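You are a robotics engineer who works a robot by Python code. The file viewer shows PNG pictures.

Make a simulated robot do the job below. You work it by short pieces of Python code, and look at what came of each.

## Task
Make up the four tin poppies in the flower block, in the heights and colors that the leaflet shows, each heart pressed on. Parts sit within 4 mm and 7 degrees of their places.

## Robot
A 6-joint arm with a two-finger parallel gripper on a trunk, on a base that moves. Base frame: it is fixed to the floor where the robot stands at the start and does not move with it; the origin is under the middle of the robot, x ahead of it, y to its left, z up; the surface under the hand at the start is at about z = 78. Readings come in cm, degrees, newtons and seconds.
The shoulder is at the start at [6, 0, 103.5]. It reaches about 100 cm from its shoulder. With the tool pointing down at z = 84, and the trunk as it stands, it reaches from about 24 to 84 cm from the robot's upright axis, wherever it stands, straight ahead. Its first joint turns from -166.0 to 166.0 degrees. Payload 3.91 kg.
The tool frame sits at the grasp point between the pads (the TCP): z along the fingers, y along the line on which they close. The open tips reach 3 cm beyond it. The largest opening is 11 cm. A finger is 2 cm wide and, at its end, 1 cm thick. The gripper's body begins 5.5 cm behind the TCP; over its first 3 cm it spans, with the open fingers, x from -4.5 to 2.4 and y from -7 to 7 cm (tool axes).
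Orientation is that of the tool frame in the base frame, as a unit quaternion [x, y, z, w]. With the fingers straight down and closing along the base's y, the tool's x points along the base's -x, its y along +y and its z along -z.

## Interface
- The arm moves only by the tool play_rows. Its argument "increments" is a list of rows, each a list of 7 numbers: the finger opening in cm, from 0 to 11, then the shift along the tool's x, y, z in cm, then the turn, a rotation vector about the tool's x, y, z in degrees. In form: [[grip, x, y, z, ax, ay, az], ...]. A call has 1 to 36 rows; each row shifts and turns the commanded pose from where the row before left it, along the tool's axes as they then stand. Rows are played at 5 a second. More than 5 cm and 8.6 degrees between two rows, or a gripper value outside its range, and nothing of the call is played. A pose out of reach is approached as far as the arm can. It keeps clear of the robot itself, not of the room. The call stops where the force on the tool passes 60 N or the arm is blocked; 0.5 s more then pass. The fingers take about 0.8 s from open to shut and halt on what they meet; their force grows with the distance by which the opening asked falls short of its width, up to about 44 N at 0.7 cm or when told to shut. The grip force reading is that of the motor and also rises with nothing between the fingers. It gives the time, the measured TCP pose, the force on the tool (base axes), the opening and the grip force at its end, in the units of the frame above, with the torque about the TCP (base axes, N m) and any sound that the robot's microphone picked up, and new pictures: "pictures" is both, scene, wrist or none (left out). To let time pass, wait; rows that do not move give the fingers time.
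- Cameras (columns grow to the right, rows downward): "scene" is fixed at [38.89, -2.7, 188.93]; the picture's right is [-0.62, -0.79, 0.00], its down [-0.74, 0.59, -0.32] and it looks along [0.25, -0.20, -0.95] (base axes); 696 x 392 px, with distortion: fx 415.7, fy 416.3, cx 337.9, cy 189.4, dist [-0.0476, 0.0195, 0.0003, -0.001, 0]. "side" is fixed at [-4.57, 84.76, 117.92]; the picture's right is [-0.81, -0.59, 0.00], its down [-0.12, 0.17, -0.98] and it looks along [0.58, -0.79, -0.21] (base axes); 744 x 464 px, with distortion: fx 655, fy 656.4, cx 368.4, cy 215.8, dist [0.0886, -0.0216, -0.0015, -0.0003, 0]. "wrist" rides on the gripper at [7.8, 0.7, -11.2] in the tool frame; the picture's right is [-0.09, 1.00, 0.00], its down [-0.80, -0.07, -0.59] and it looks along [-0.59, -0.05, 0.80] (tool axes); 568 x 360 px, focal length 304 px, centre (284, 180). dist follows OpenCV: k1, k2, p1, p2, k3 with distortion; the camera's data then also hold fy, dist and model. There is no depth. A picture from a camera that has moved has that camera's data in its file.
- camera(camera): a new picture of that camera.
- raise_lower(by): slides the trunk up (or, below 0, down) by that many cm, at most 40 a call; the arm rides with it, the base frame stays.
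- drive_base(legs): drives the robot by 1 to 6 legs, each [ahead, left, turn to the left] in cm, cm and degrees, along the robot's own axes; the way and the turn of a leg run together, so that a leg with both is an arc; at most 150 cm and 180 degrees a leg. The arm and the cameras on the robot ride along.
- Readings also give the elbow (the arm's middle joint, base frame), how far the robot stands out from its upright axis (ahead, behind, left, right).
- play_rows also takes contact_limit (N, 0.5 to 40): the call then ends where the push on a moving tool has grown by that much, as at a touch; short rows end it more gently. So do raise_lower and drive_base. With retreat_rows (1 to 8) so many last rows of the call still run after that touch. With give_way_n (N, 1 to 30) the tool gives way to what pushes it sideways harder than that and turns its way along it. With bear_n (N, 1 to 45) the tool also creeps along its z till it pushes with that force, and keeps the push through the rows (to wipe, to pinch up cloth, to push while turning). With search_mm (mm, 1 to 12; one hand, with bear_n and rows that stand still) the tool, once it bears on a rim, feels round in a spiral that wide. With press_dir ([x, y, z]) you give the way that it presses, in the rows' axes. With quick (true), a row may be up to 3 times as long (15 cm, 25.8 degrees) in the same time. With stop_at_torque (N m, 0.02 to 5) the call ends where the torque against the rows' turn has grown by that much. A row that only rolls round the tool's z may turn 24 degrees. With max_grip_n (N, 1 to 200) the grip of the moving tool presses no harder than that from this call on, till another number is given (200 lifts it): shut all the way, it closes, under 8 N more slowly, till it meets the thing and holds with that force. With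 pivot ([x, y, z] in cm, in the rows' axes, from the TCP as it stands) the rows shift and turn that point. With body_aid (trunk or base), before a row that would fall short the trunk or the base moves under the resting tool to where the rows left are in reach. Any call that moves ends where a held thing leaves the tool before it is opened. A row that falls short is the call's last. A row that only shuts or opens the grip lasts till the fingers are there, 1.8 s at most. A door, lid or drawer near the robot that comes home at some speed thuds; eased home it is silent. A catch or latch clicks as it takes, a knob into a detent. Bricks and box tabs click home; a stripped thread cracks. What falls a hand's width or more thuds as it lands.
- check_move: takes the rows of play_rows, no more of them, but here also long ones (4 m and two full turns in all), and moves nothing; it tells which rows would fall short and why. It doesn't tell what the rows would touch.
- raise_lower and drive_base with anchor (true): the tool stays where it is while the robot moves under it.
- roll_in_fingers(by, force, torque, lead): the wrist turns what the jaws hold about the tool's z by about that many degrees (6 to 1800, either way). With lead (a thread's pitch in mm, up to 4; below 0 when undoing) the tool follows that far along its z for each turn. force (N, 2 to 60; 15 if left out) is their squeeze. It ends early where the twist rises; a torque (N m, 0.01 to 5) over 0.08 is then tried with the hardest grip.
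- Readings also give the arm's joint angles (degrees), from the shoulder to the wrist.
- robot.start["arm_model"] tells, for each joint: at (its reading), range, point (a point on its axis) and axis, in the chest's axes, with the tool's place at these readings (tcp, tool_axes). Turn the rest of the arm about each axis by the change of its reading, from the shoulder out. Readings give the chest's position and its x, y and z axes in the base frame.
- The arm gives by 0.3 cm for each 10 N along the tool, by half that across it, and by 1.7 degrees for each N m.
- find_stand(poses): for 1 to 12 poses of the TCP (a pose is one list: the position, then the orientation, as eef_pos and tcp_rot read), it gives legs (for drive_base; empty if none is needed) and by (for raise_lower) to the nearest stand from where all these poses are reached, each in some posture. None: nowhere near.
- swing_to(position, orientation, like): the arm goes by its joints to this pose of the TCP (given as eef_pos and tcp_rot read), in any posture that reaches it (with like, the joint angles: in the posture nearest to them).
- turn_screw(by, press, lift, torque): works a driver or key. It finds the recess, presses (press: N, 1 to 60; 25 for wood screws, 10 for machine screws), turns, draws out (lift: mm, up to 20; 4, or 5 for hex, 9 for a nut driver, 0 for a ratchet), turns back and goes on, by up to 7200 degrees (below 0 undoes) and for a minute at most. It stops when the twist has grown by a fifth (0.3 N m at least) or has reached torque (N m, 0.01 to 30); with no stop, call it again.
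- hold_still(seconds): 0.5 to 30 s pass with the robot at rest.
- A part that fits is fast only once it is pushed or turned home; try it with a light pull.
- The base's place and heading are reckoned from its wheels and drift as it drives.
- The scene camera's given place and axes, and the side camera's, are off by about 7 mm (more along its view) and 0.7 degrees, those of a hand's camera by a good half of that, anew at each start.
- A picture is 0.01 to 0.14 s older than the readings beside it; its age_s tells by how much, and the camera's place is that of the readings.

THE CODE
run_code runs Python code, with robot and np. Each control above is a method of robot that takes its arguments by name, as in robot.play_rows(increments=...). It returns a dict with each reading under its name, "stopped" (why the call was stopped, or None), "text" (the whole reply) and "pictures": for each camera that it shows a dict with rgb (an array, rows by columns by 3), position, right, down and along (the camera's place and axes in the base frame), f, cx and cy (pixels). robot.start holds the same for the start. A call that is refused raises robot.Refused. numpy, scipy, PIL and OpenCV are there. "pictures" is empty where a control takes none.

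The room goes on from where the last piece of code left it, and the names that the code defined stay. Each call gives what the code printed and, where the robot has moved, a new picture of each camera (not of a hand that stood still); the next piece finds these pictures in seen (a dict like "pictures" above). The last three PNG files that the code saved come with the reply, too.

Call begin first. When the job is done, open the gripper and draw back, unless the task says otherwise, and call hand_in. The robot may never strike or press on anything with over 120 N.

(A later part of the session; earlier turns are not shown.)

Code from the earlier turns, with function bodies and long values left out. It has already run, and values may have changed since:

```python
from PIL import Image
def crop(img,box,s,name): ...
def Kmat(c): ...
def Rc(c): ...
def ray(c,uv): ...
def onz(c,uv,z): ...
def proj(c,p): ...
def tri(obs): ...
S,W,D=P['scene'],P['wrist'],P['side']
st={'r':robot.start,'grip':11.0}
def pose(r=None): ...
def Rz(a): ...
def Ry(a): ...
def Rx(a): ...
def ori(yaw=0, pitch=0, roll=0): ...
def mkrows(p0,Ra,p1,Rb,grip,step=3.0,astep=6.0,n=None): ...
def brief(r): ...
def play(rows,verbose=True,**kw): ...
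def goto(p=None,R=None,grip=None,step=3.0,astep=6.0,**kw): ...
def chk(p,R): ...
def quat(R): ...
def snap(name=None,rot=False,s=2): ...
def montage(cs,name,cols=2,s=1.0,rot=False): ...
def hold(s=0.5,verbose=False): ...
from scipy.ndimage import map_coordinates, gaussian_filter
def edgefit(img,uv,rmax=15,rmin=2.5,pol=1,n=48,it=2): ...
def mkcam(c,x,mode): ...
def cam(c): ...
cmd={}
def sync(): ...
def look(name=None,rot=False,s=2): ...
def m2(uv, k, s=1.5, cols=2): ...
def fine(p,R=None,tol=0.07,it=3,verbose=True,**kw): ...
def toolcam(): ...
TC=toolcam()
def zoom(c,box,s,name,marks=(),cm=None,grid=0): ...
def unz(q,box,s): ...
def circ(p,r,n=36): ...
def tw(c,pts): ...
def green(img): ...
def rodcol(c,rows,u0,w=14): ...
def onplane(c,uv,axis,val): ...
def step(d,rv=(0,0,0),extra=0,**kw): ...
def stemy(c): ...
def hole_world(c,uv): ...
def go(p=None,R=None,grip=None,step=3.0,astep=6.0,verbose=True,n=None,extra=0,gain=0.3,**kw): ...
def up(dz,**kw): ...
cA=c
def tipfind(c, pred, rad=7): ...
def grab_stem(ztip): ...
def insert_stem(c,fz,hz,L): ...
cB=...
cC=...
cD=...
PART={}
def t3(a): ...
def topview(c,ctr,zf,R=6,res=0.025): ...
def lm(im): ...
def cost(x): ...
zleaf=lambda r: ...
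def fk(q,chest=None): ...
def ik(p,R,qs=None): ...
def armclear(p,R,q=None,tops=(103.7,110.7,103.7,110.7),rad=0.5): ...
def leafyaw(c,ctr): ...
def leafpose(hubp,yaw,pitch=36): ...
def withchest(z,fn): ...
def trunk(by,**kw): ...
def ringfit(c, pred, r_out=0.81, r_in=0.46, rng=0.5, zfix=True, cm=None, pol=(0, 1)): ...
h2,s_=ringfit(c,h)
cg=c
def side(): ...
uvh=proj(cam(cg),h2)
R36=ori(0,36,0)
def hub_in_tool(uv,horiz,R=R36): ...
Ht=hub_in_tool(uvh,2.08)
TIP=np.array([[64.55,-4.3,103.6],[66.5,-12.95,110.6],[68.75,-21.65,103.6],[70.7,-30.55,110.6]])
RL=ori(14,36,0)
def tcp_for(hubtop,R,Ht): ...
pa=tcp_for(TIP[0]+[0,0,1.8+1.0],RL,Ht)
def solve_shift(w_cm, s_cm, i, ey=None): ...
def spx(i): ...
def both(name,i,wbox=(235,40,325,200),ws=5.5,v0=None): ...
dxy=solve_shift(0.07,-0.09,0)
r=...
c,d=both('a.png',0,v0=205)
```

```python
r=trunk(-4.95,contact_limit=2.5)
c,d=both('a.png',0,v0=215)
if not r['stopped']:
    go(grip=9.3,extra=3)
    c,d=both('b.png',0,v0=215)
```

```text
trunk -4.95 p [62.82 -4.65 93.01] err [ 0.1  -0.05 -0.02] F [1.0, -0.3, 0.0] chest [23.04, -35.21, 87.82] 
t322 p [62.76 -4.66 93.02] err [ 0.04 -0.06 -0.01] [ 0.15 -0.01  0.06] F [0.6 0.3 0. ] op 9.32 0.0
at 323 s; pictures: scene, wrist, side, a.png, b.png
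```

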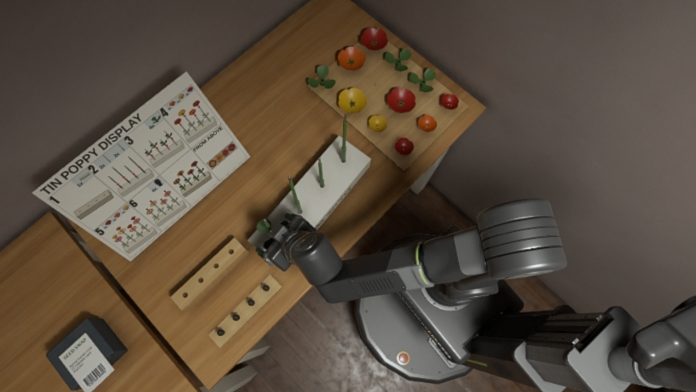

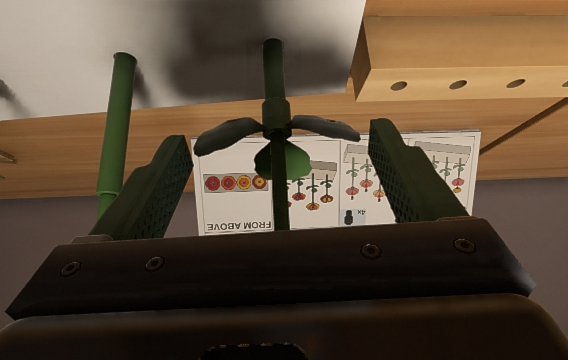

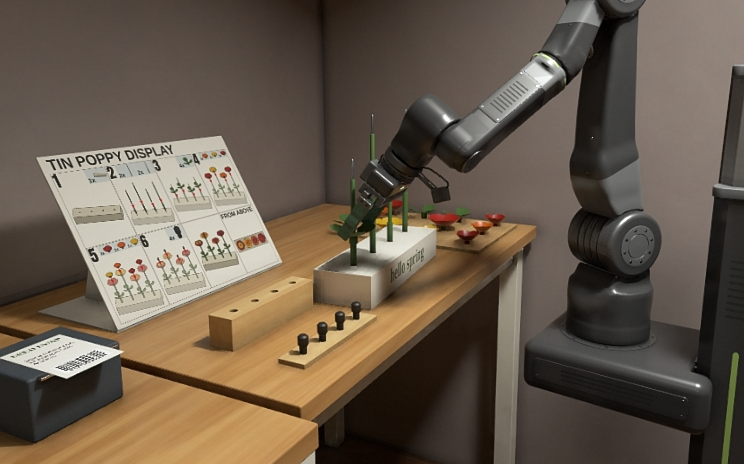

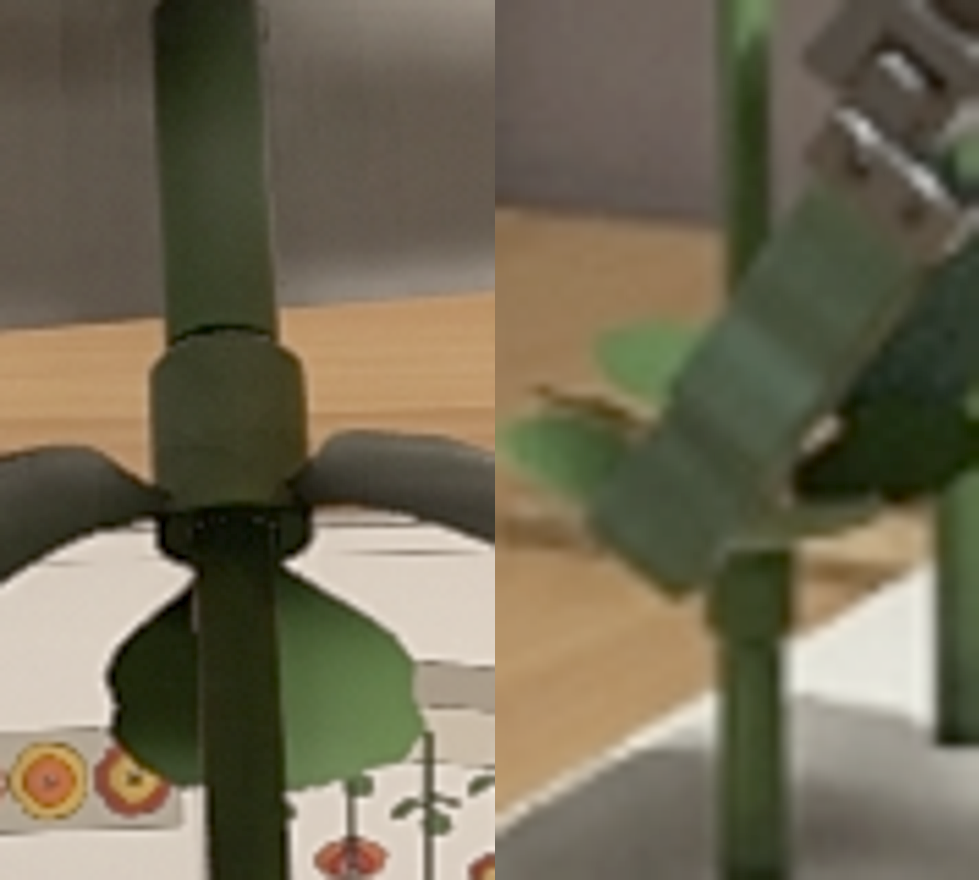

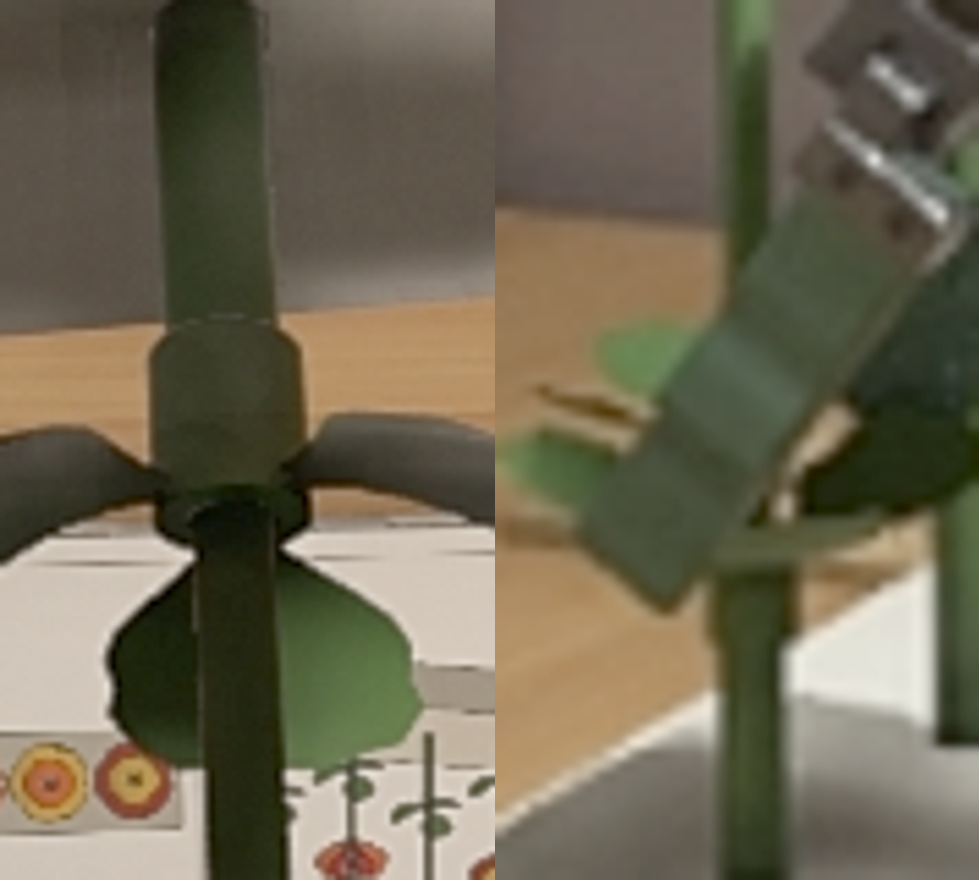

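```python
def retreat_leaf():
    r=go(cmd['p']-cmd['R'][:,2]*8,step=1.5,contact_limit=4); assert not r['stopped']
    go([cmd['p'][0],cmd['p'][1],119],verbose=False)
def settrunk(z):
    by=z-st['r']['chest position'][2]
    if abs(by)>1.5: trunk(round(by,1))
retreat_leaf()
def survey_leaf(n,yaw):
    go([80,-52,119],ori(0,0,0),verbose=False)
    Rv=ori(yaw,0,0); pv=PART[n]+[0,0,9]
    go([*pv[:2],104],Rv,verbose=False,grip=8.9); go(pv,Rv)
    c=look(); h,s_=ringfit(c,PART[n]); y=leafyaw(c,h); y=y+120*round((yaw-y)/120); print(n,h,s_,y); PART[n]=h
    return c,y
print(st['r']['chest position'])
c,yl=survey_leaf('L4',-84)
p,R=leafpose(PART['L4'],yl); print(armclear(p,R))
go(p+[0,0,3.5],R); c2=look(); h,s_=ringfit(c2,PART['L4']); print(h,s_)
Image.fromarray(np.hstack([zoom(x,(160,10,400,200),3.5,None,[circ(hh,0.46)]) for x,hh in((c,PART['L4']),(c2,h))])).save('a.png')
```

```text
t326 p [58.13 -5.72 99.42] err [-0.02  0.02 -0.08] [ 0.13 -0.16  0.17] F [-0.1  0.3 -0.1] op 9.32 0.0  
[23.02, -35.23, 87.82]
!! large error [-0.96  2.44  0.15] [ 0.23 -2.06  0.8 ]
t333 p [ 79.04 -49.56 119.15] err [-0.96  2.44  0.15] [ 0.23 -2.06  0.8 ] F [-0.6 -0.3  0.1] op 9.32 0.1  
t338 p [ 77.15 -66.13  89.49] err [-0.07 -0.33 -0.06] [ 0.09 -0.24  0.16] F [-0.1 -0.1  0.1] op 8.84 0.1  
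L4 [ 77.1  -65.8   80.55] 0.9920797583018854 -82.6519105219227
(array([ 15.,  39.,   0.,  95., -52.,  44., 106.]), np.float64(0.0), {'fore': 10.0, 'wr': 11.1, 'w2': 16.7, 'body': 26.3, 'back': 21.7, 'cam': 14.9})
t341 p [ 76.86 -63.83  86.6 ] err [ 0.03 -0.08 -0.01] [-0.26  0.08  0.04] F [ 0.1 -0.1 -0.4] op 8.84 0.1  
[ 77.18 -66.07  80.55] 0.9637991718333259
at 341 s; pictures: scene, wrist, side, a.png
```

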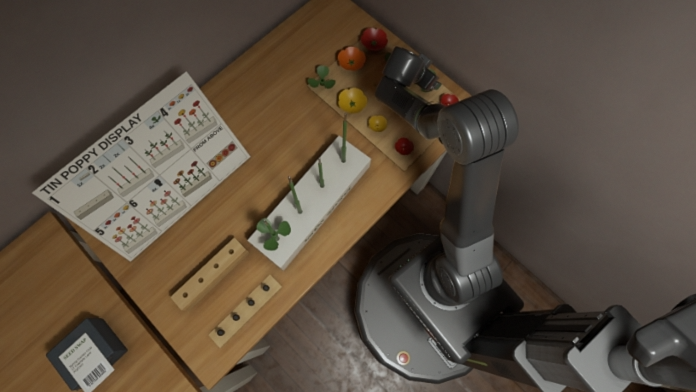

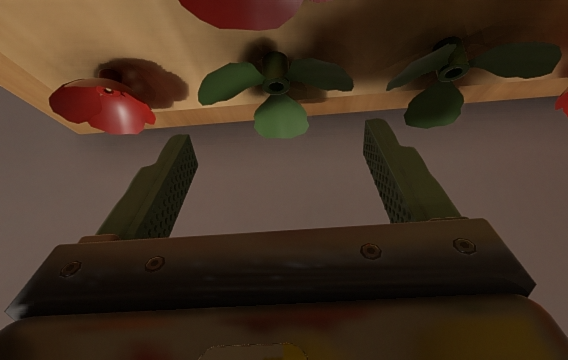

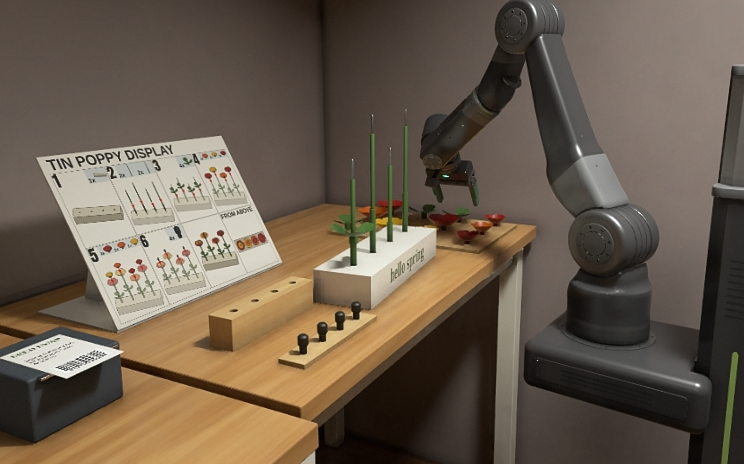

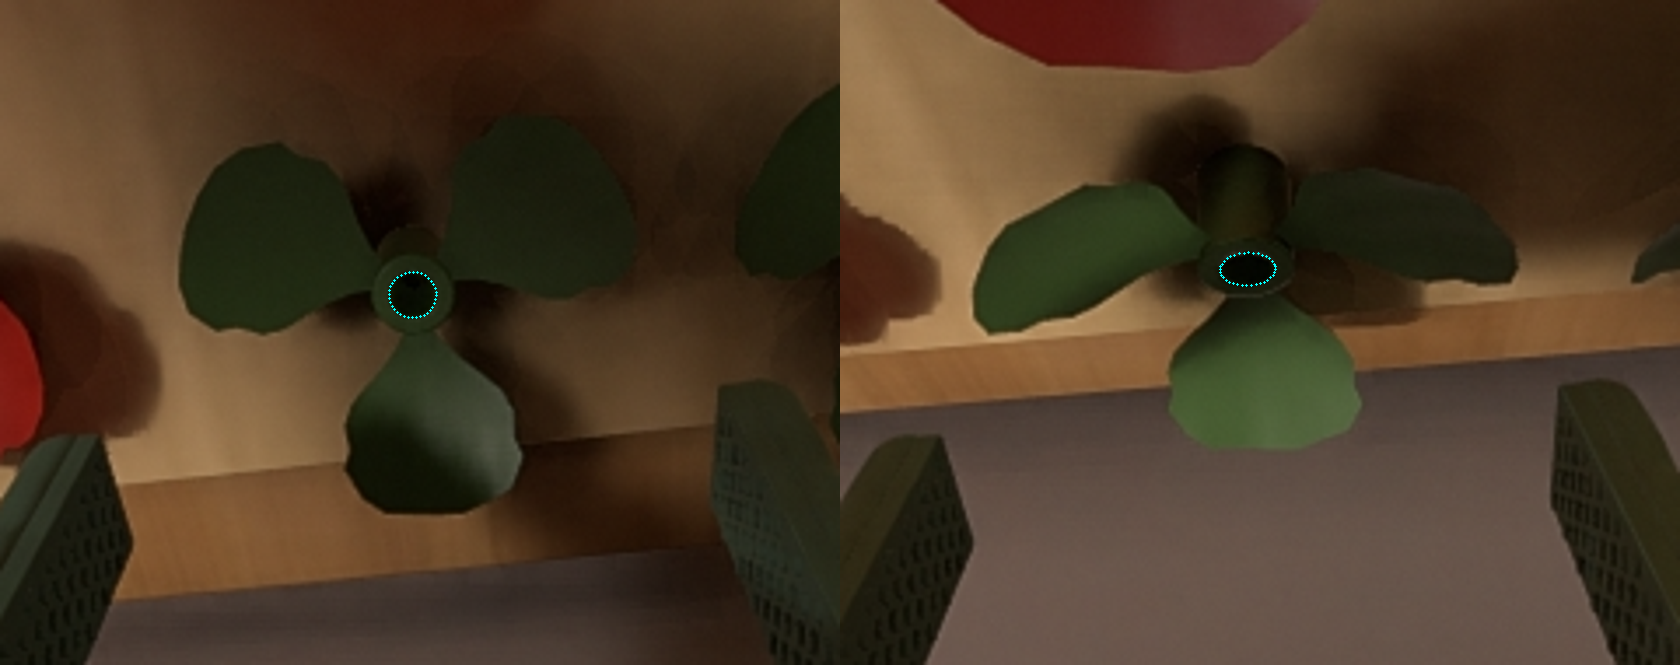

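```python
def pick_leaf(n,yaw,c2,h):
    ex,ey=Rz(yaw)[:,0],Rz(yaw)[:,1]
    lat=(h-c2['tp'])@ey; fwd=(0.6*(PART[n]-cmd['p'])+0.4*(h-c2['tp']))@ex-2.0
    print('lat,fwd',lat,fwd); step(ey*lat+ex*fwd)
    r=go([*cmd['p'][:2],84.4],step=0.5,contact_limit=2.5); assert not r['stopped']
    c=look(); h,s_=ringfit(c,h); lat=(h-c['tp'])@ey; print('lat',lat,s_)
    if abs(lat)>0.05: step(ey*lat)
    r=go([*cmd['p'][:2],83.15],step=0.25,contact_limit=2.5); assert not r['stopped']
    go(grip=0,extra=3,max_grip_n=7); hold(0.6)
    cg=look(); horiz=(PART[n]-(cg['tp']+cmd['p'])/2)@ex
    r=up(1.0,step=0.2,contact_limit=5); assert not r['stopped']; r=up(3,step=0.5,contact_limit=4); assert not r['stopped']
    c=look(); pred=c['tp']+ex*horiz+[0,0,-2.62]; h2,s_=ringfit(c,pred); uv=proj(cam(c),h2); Ht=hub_in_tool(uv,horiz); print('horiz',horiz,'Ht',Ht,R36@Ht,s_)
    Image.fromarray(np.vstack([zoom(x,(170,80,400,200),4,None,[proj(cam(c),circ(h2,0.46))]) for x in (cg,c)])).save('a.png')
    return Ht
Ht=pick_leaf('L4',yl,c2,h)
```

```text
lat,fwd 0.035950013859246295 0.11182314541357385
t343 p [ 76.85 -63.9   84.48] err [-0.04 -0.02  0.08] [-0.18  0.06  0.03] F [-1.   0.   0.6] op 8.84 0.0  
lat -0.04434245865978386 0.947285534531435
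t345 p [ 76.77 -63.75  83.16] err [-0.11  0.14  0.01] [-0.18  0.06  0.03] F [ 0.9 -0.3  0.4] op 8.84 0.2  
t348 p [ 76.78 -63.7   83.18] err [-0.1   0.19  0.03] [-0.26  0.13  0.  ] F [-0.7 -0.1  2.3] op 8.12 9.9  
t350 p [ 76.8  -63.75  84.22] err [-0.08  0.14  0.07] [-0.25 -0.02  0.05] F [-0.5 -0.4 -0.1] op 8.12 9.7  
t352 p [ 76.85 -63.79  87.13] err [-0.03  0.1  -0.02] [-0.25 -0.02  0.05] F [0.  0.4 0.4] op 8.12 9.4  
horiz 2.018792083513926 Ht [-0.2  -0.01  3.16] [ 2.02 -0.01 -2.44] 0.9222985603782815
at 352 s; pictures: scene, wrist, side, a.png
```

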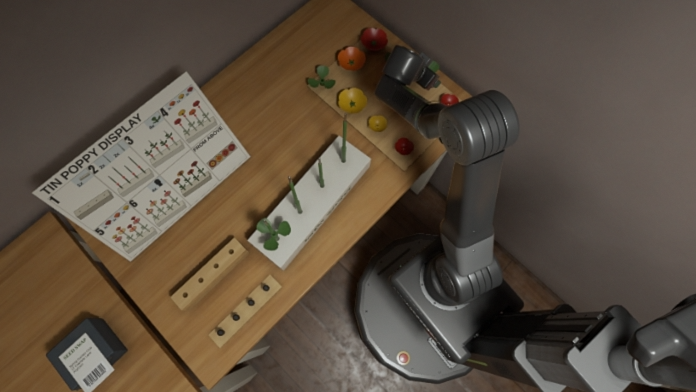

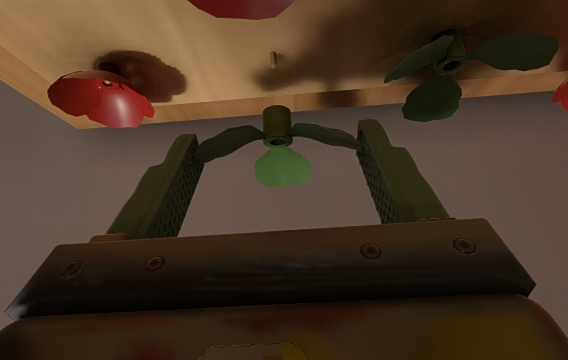

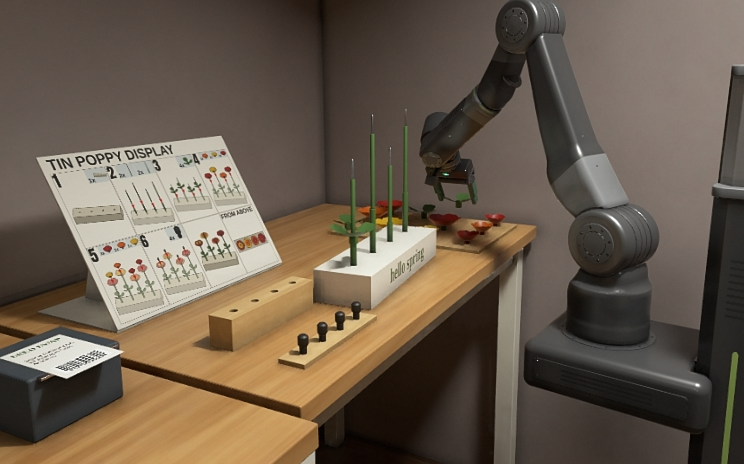

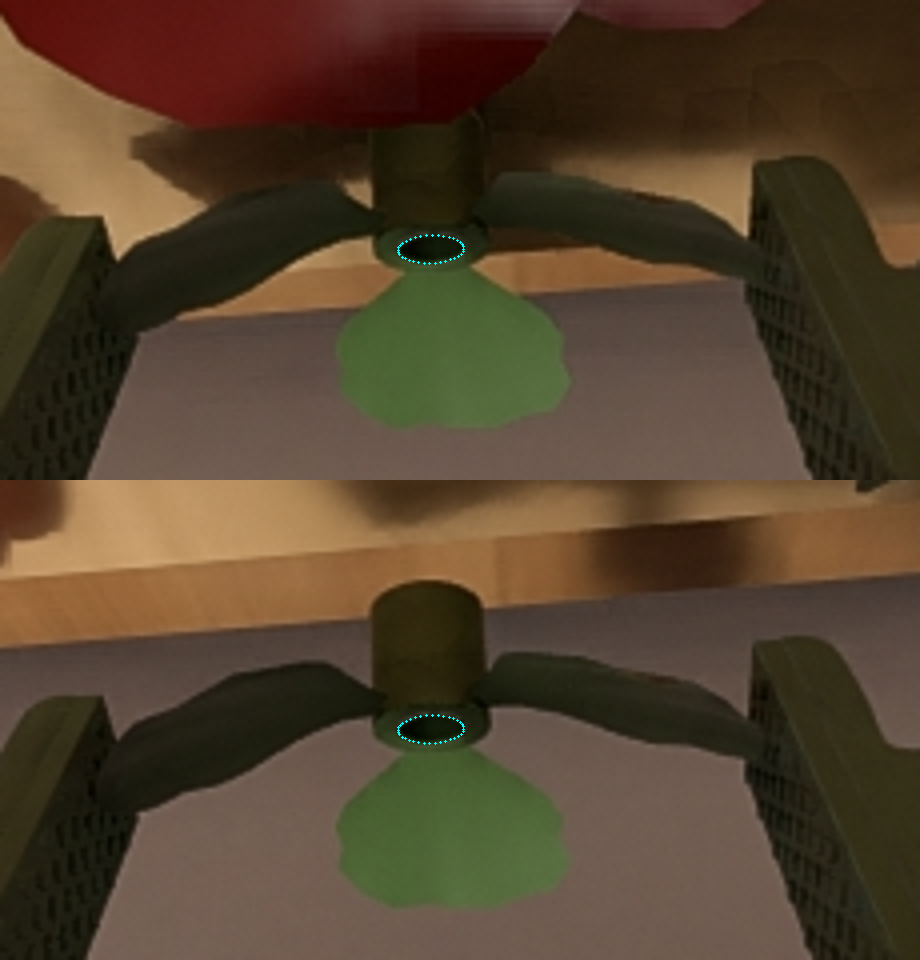

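```python
def sgo(p,R=None,**kw):
    R=cmd['R'] if R is None else R
    t=robot.check_move(increments=mkrows(cmd['p'],cmd['R'],np.array(p,float),R,st['grip'],n=16))['text']
    assert t.startswith('every row is in reach'),t
    r=go(p,R,**kw); assert not r['stopped'],r['stopped']; return r
def carry_leaf(i,Ht):
    up(8,verbose=False); settrunk(103.5); sgo([*cmd['p'][:2],118.5],verbose=False)
    pa=tcp_for(TIP[i]+[0,0,1.8+0.8],RL,Ht); print(armclear(pa,RL,[-30,10,0,100,-20,40,30]))
    sgo([72,-50,118.5],RL,verbose=False,astep=5)
    sgo([pa[0],pa[1],118.5],RL,step=2.5); go(pa,RL,step=1.5,contact_limit=3)
carry_leaf(2,Ht); c,d=both('a.png',2)
```

```text
trunk 15.7 p [ 76.89 -63.78 110.9 ] err [0.01 0.06 0.04] F [-0.9, -1.3, -0.6] chest [23.13, -35.47, 103.18] 
(array([-34.,   4.,   0., 119., -27.,  25.,  41.]), np.float64(0.0), {'fore': 16.3, 'wr': 16.2, 'w2': 11.2, 'body': 5.1, 'back': 8.2, 'cam': 11.7})
t365 p [ 66.76 -22.09 118.37] err [-0.03  0.04 -0.13] [ 0.02 -0.17  0.14] F [-0.8  0.4  0.4] op 8.12 9.7  
t369 p [ 66.76 -22.13 108.52] err [-0.03  0.   -0.12] [ 0.02 -0.17  0.14] F [ 0.1 -0.7 -0.1] op 8.12 9.9
at 370 s; pictures: scene, wrist, side, a.png
```

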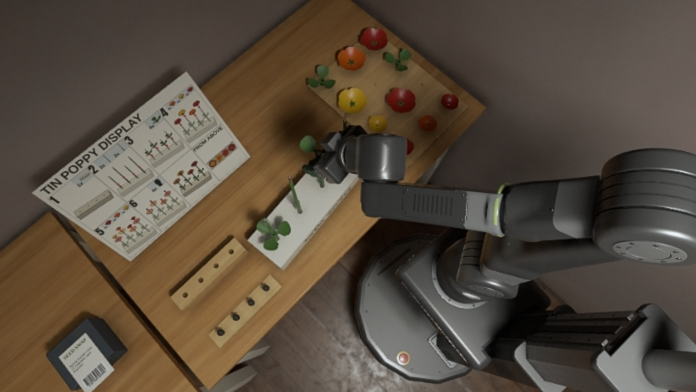

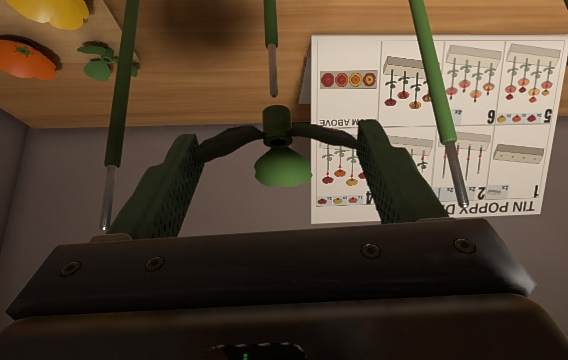

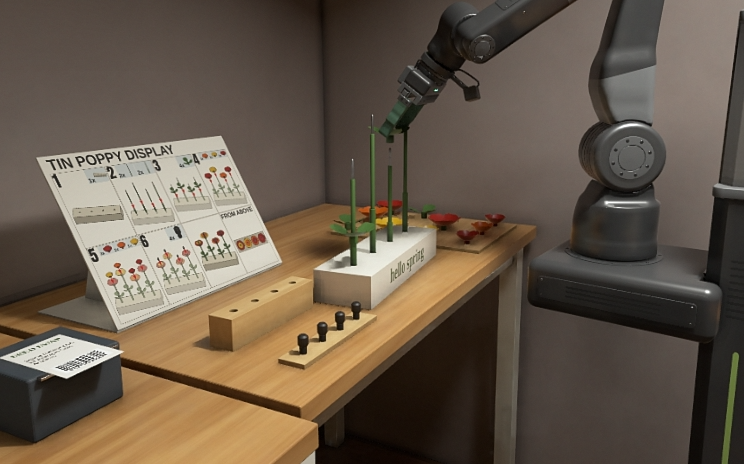

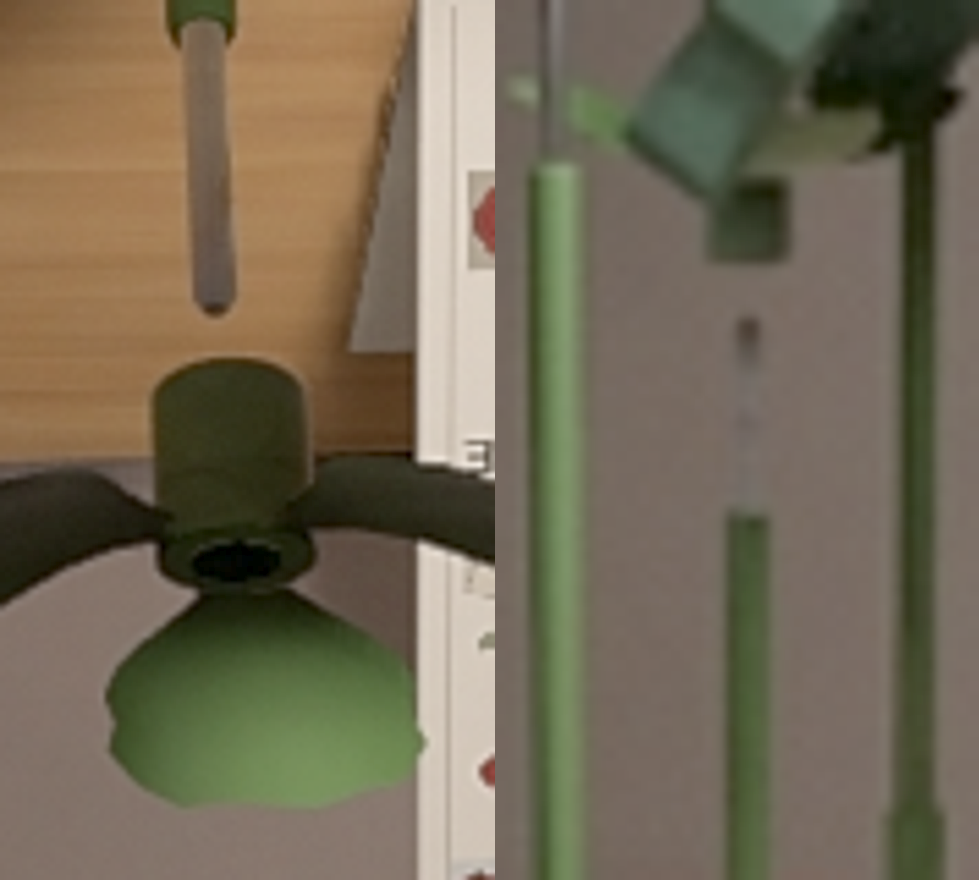

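```python
step([*solve_shift(-0.11,0,2),0])
r=trunk(-3.8,contact_limit=2.5); c,d=both('a.png',2)
```

```text
trunk -3.8 p [ 66.82 -22.21 104.84] err [-0.03  0.02  0.04] F [0.9, 0.0, 0.5] chest [23.05, -35.37, 99.66]
at 374 s; pictures: scene, wrist, side, a.png
```

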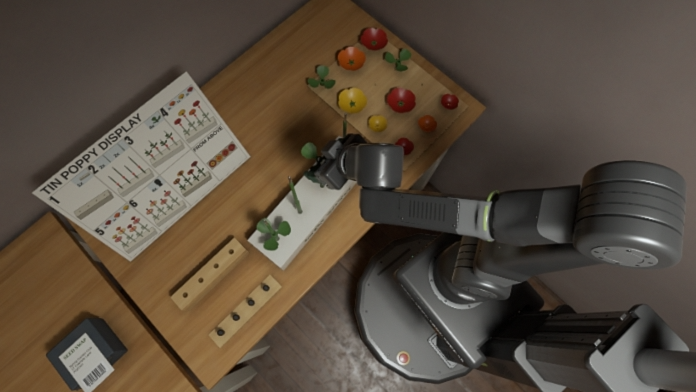

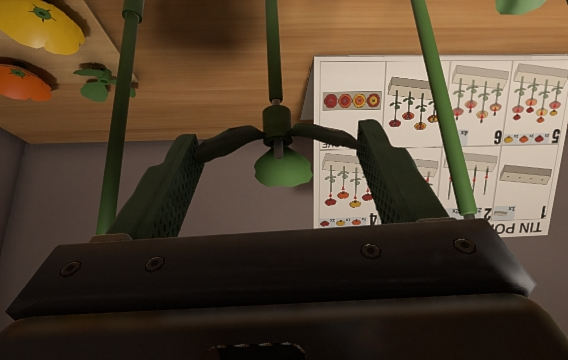

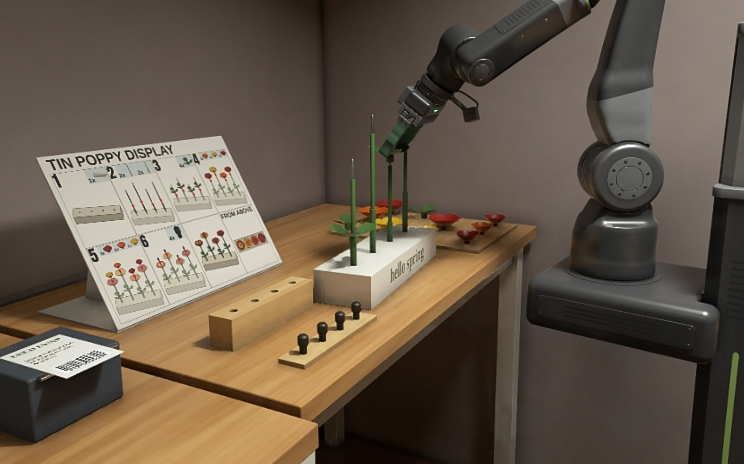

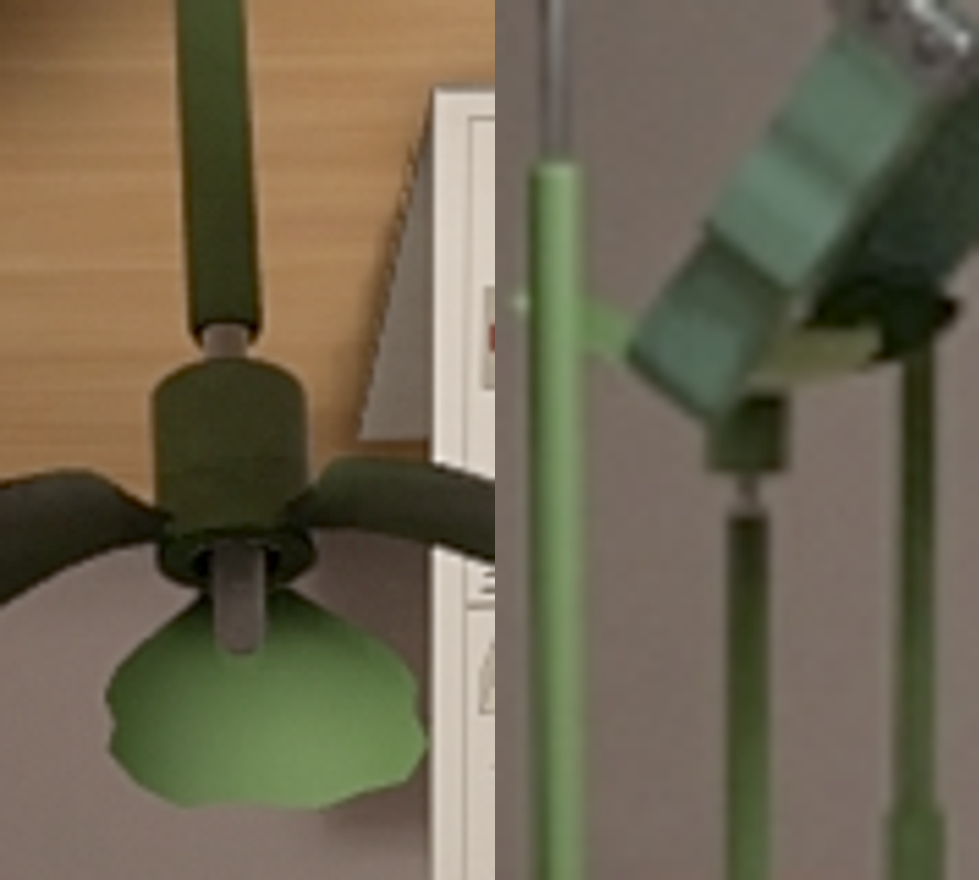

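```python
r=trunk(-2.0,contact_limit=2.5); assert not r['stopped']
r=trunk(-10.0,contact_limit=2.5); assert not r['stopped']
c,d=both('a.png',2,v0=205)
go(grip=9.2,extra=3); c,d=both('b.png',2,v0=205)
```

```text
trunk -2.0 p [ 66.81 -22.2  102.86] err [-0.04  0.03  0.06] F [-0.4, 0.1, -0.5] chest [23.11, -35.37, 97.5] 
trunk -10.0 p [ 66.79 -22.24 102.79] err [-0.06 -0.01  0.  ] F [-0.3, -0.1, -0.3] chest [23.11, -35.37, 97.5] the force on the tool changed by as much as was asked; the commanded pose is now the measured one
Traceback (most recent call last):
  File "code46", line 3, in <module>
    r=trunk(-10.0,contact_limit=2.5); assert not r['stopped']
                                             ^^^^^^^^^^^^^^^^
AssertionError
at 377 s; pictures: scene, wrist, side
```

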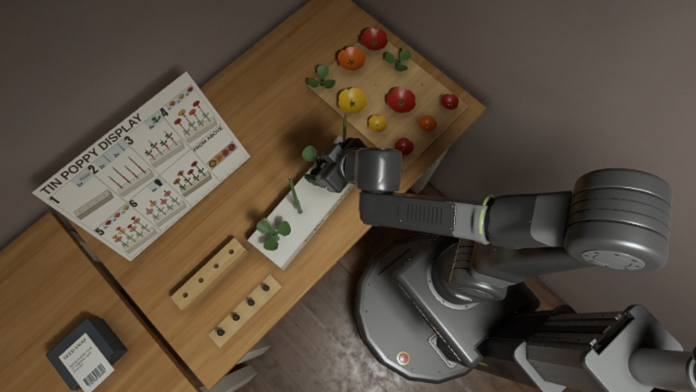

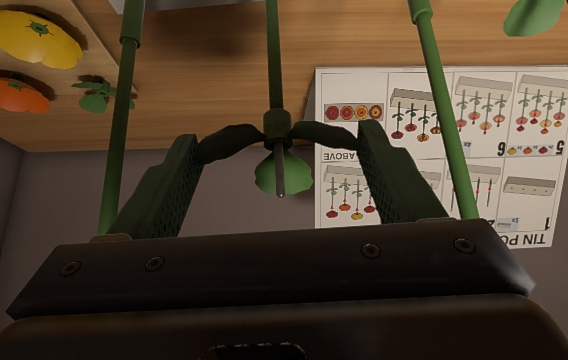

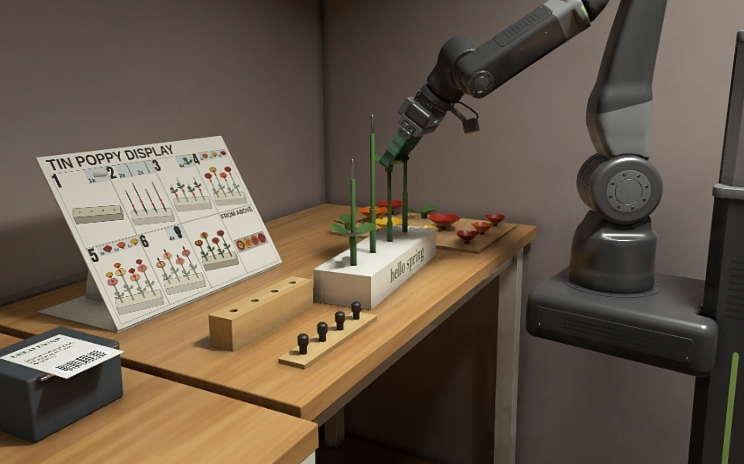

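```python
c_prev=c; c,d=both('a.png',2); print(st['r']['force'],st['r']['torque'],st['r']['opening'])
Image.fromarray(np.vstack([zoom(x,(170,80,400,210),5,None) for x in (c_prev,c)])).save('b.png')
```

```text
[-0.2, 0.2, 0.2] [0.0, 0.03, 0.0] 8.12
at 377 s; pictures: scene, wrist, side, a.png, b.png
```

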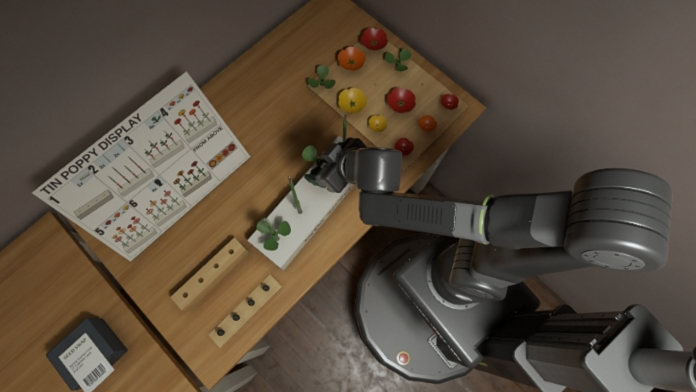

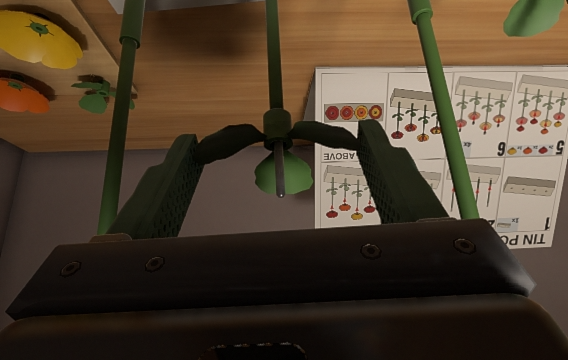

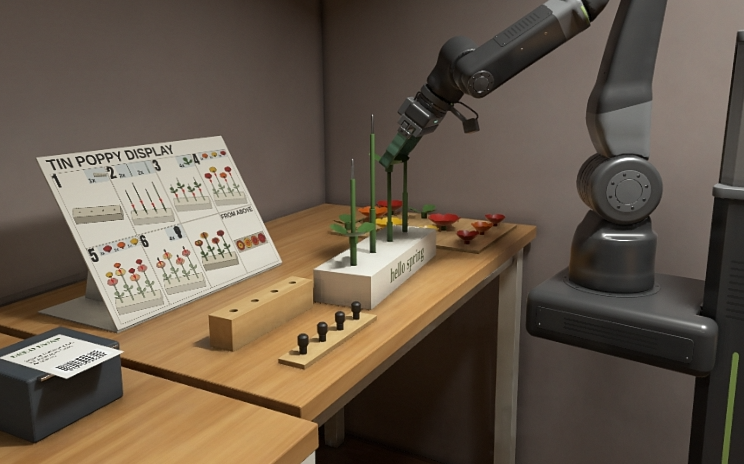

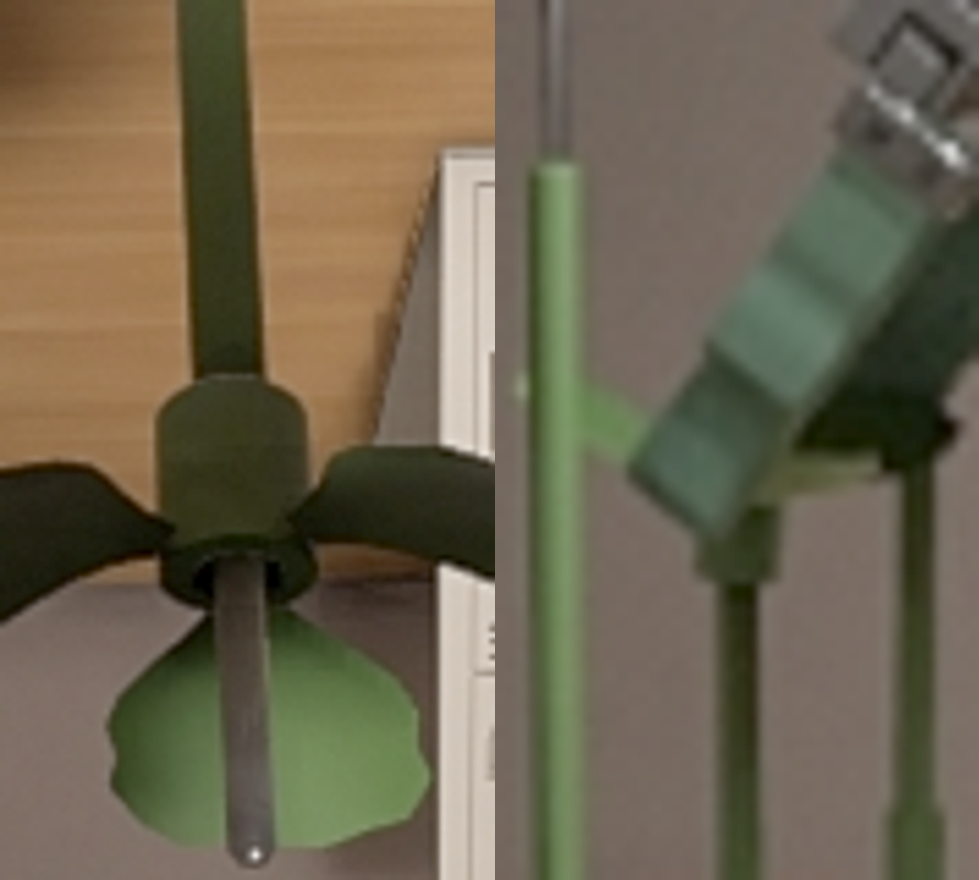

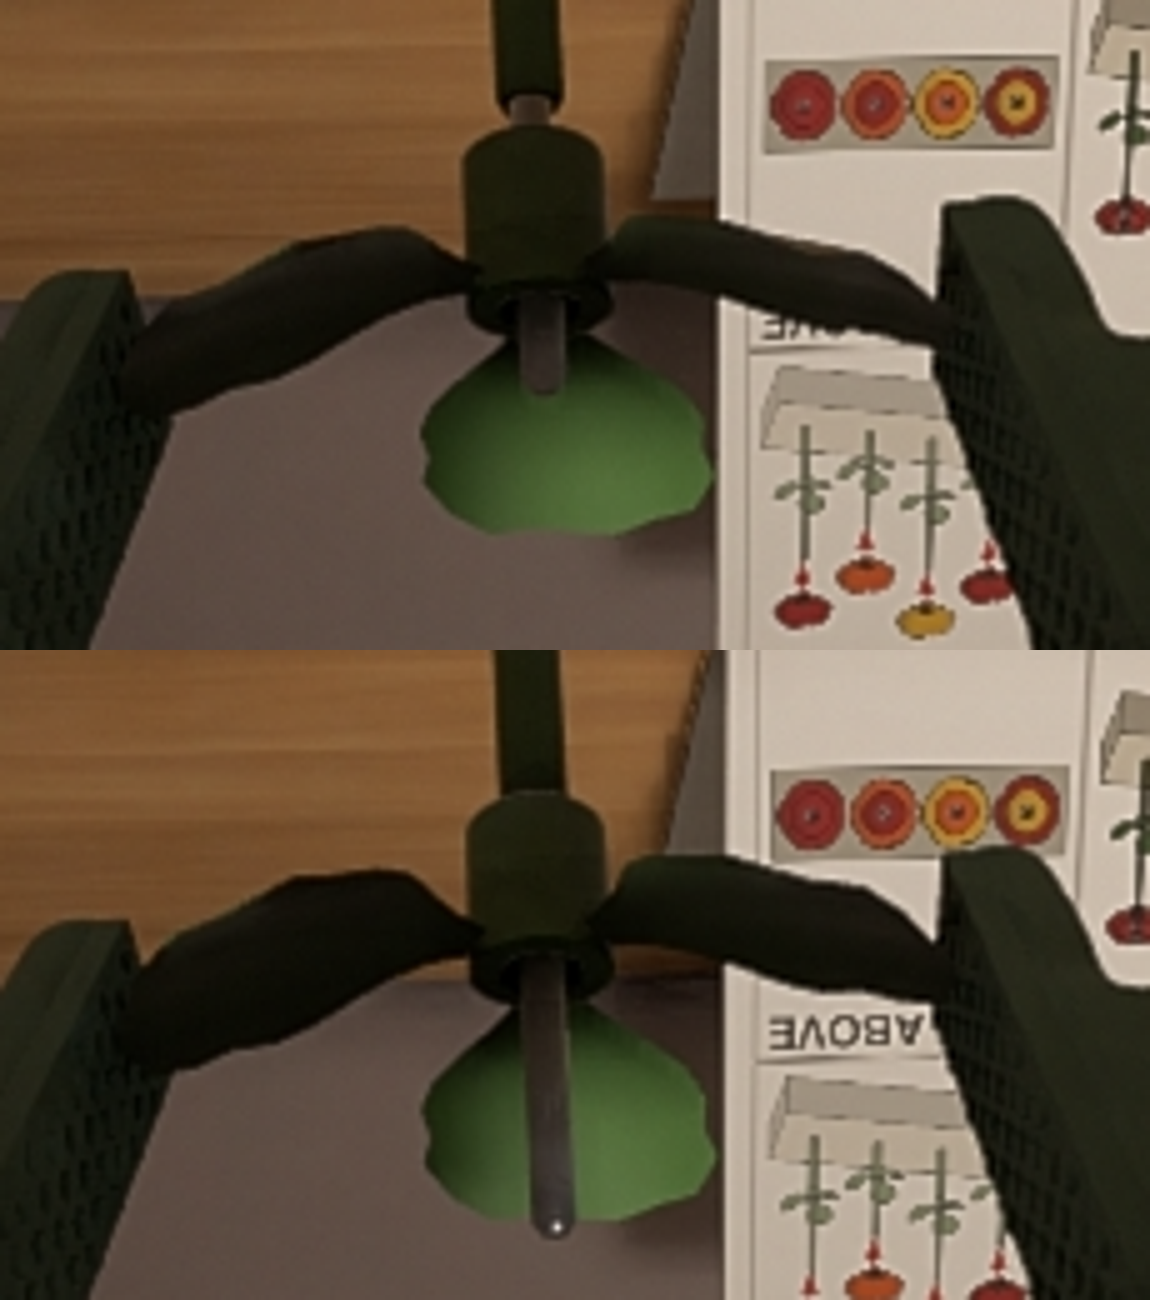

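```python
def pivot_to(R,pt,shift=(0,0,0),**kw):
    dR=R@cmd['R'].T; return go(pt+dR@(cmd['p']-pt)+np.array(shift),R,**kw)
hubmid=cmd['p']+cmd['R']@Ht+[0.2,0.05,-0.75]
exb=Rz(14)[:,0]
Rn=Rz(14)@Ry(6)@Rz(-14)@cmd['R']
pivot_to(Rn,hubmid,-0.1*exb,n=6,contact_limit=4,gain=0)
c,d=both('a.png',2); print(st['r']['force'])
```

```text
t379 p [ 67.05 -22.2  102.99] err [-0.04 -0.03 -0.02] [-0.05 -0.37  0.12] F [-0.5  0.  -0.6] op 8.12 10.1  
[-0.1, 0.5, 0.2]
at 379 s; pictures: scene, wrist, side, a.png
```

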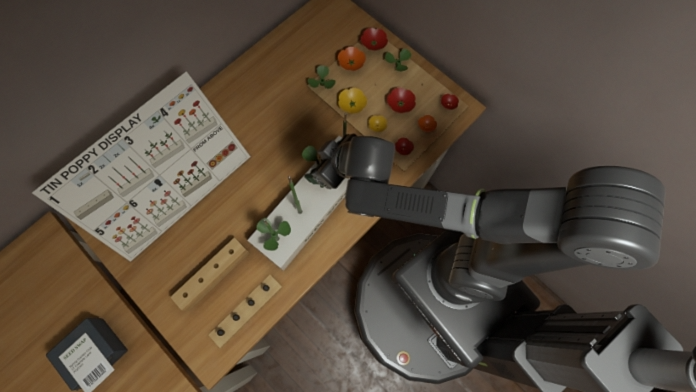

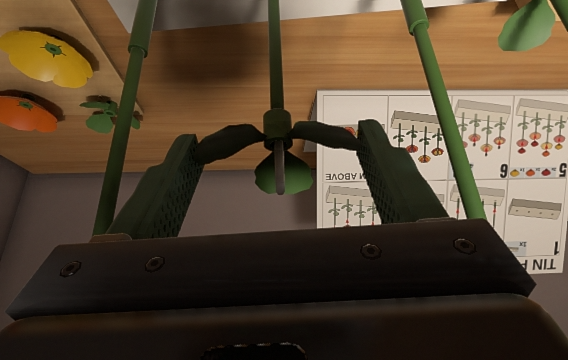

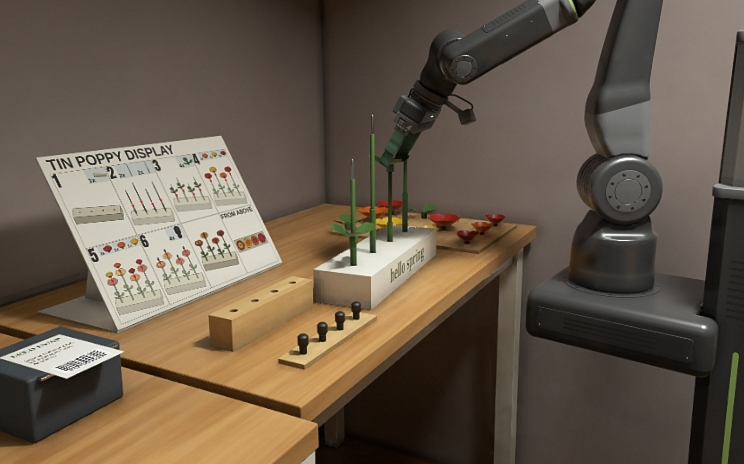

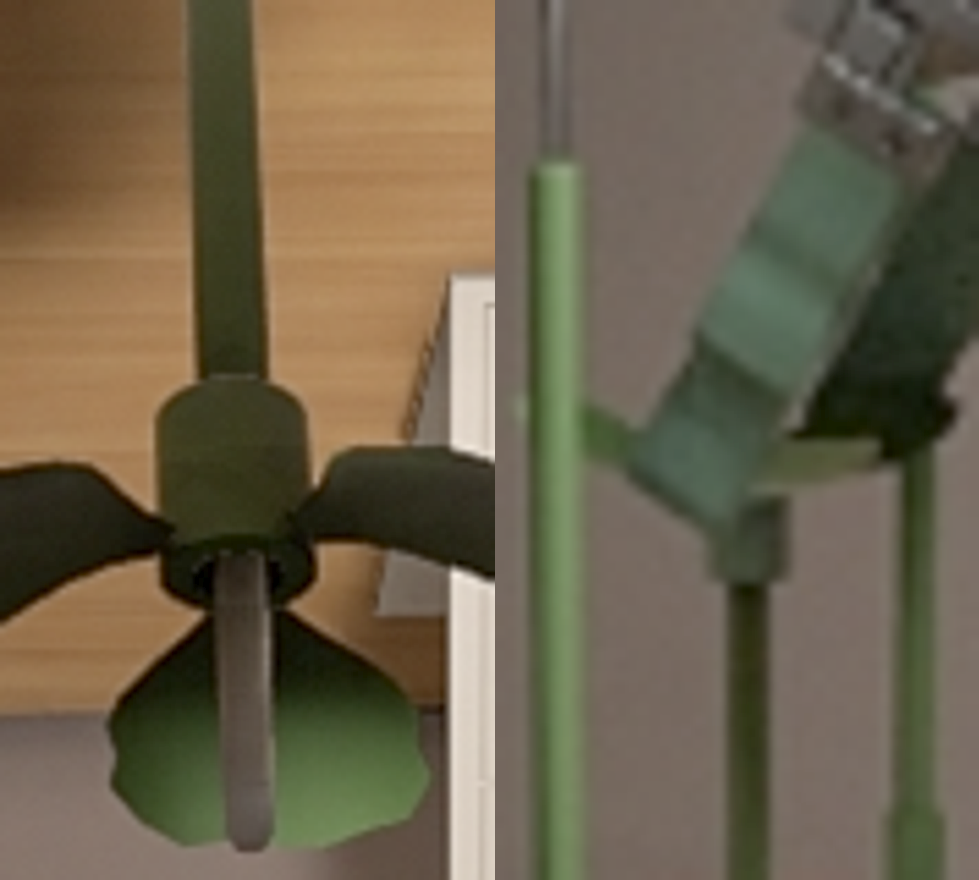

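```python
def leafmask(c): return gaussian_filter(green(c['rgb'])[150:200,250:318],1)>8
def bladev(c):
    g=gaussian_filter(green(c['rgb']),0.8); out=[]
    for u in (266,298):
        col=g[172:205,u]; out.append(172+np.argmin(np.gradient(col)))
    return np.mean(out)
def slide(total,stages=(1.0,1.5,3,3,3,3,3)):
    b0=bladev(look()); done=0
    for s_ in stages:
        s_=min(s_,total-done)
        if s_<0.05: break
        z0=cmd['p'][2]; r=trunk(-s_,contact_limit=3); done+=z0-cmd['p'][2]; b=bladev(look()); print('   done',round(done,2),'blade',b-b0)
        if r['stopped'] or abs(b-b0)>2: return False
    return True
ok=slide(9.9); c,d=both('a.png',2,v0=205); print(ok)
```

```text
trunk -1.0 p [ 67.07 -22.25 101.99] err [-0.02 -0.08 -0.02] F [-0.1, 0.9, -0.9] chest [23.08, -35.28, 96.59] 
   done 1.0 blade 0.0
trunk -1.5 p [ 67.07 -22.22 100.47] err [-0.02 -0.05 -0.04] F [0.3, -0.8, -1.2] chest [23.02, -35.49, 95.0] 
   done 2.5 blade 0.0
trunk -3 p [ 67.   -22.07  97.51] err [-0.09  0.1   0.  ] F [-0.2, 0.0, -0.3] chest [23.03, -35.27, 92.03] 
   done 5.5 blade 0.0
trunk -3 p [ 66.96 -22.27  94.45] err [-0.13 -0.1  -0.06] F [0.5, -0.6, 0.1] chest [23.01, -35.38, 89.07] 
   done 8.5 blade 0.0
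trunk -1.4000000000000004 p [ 67.04 -22.2   93.17] err [-0.05 -0.03  0.06] F [0.2, 0.6, -1.4] chest [23.06, -35.42, 87.7] 
   done 9.9 blade -0.5
True
at 392 s; pictures: scene, wrist, side, a.png
```

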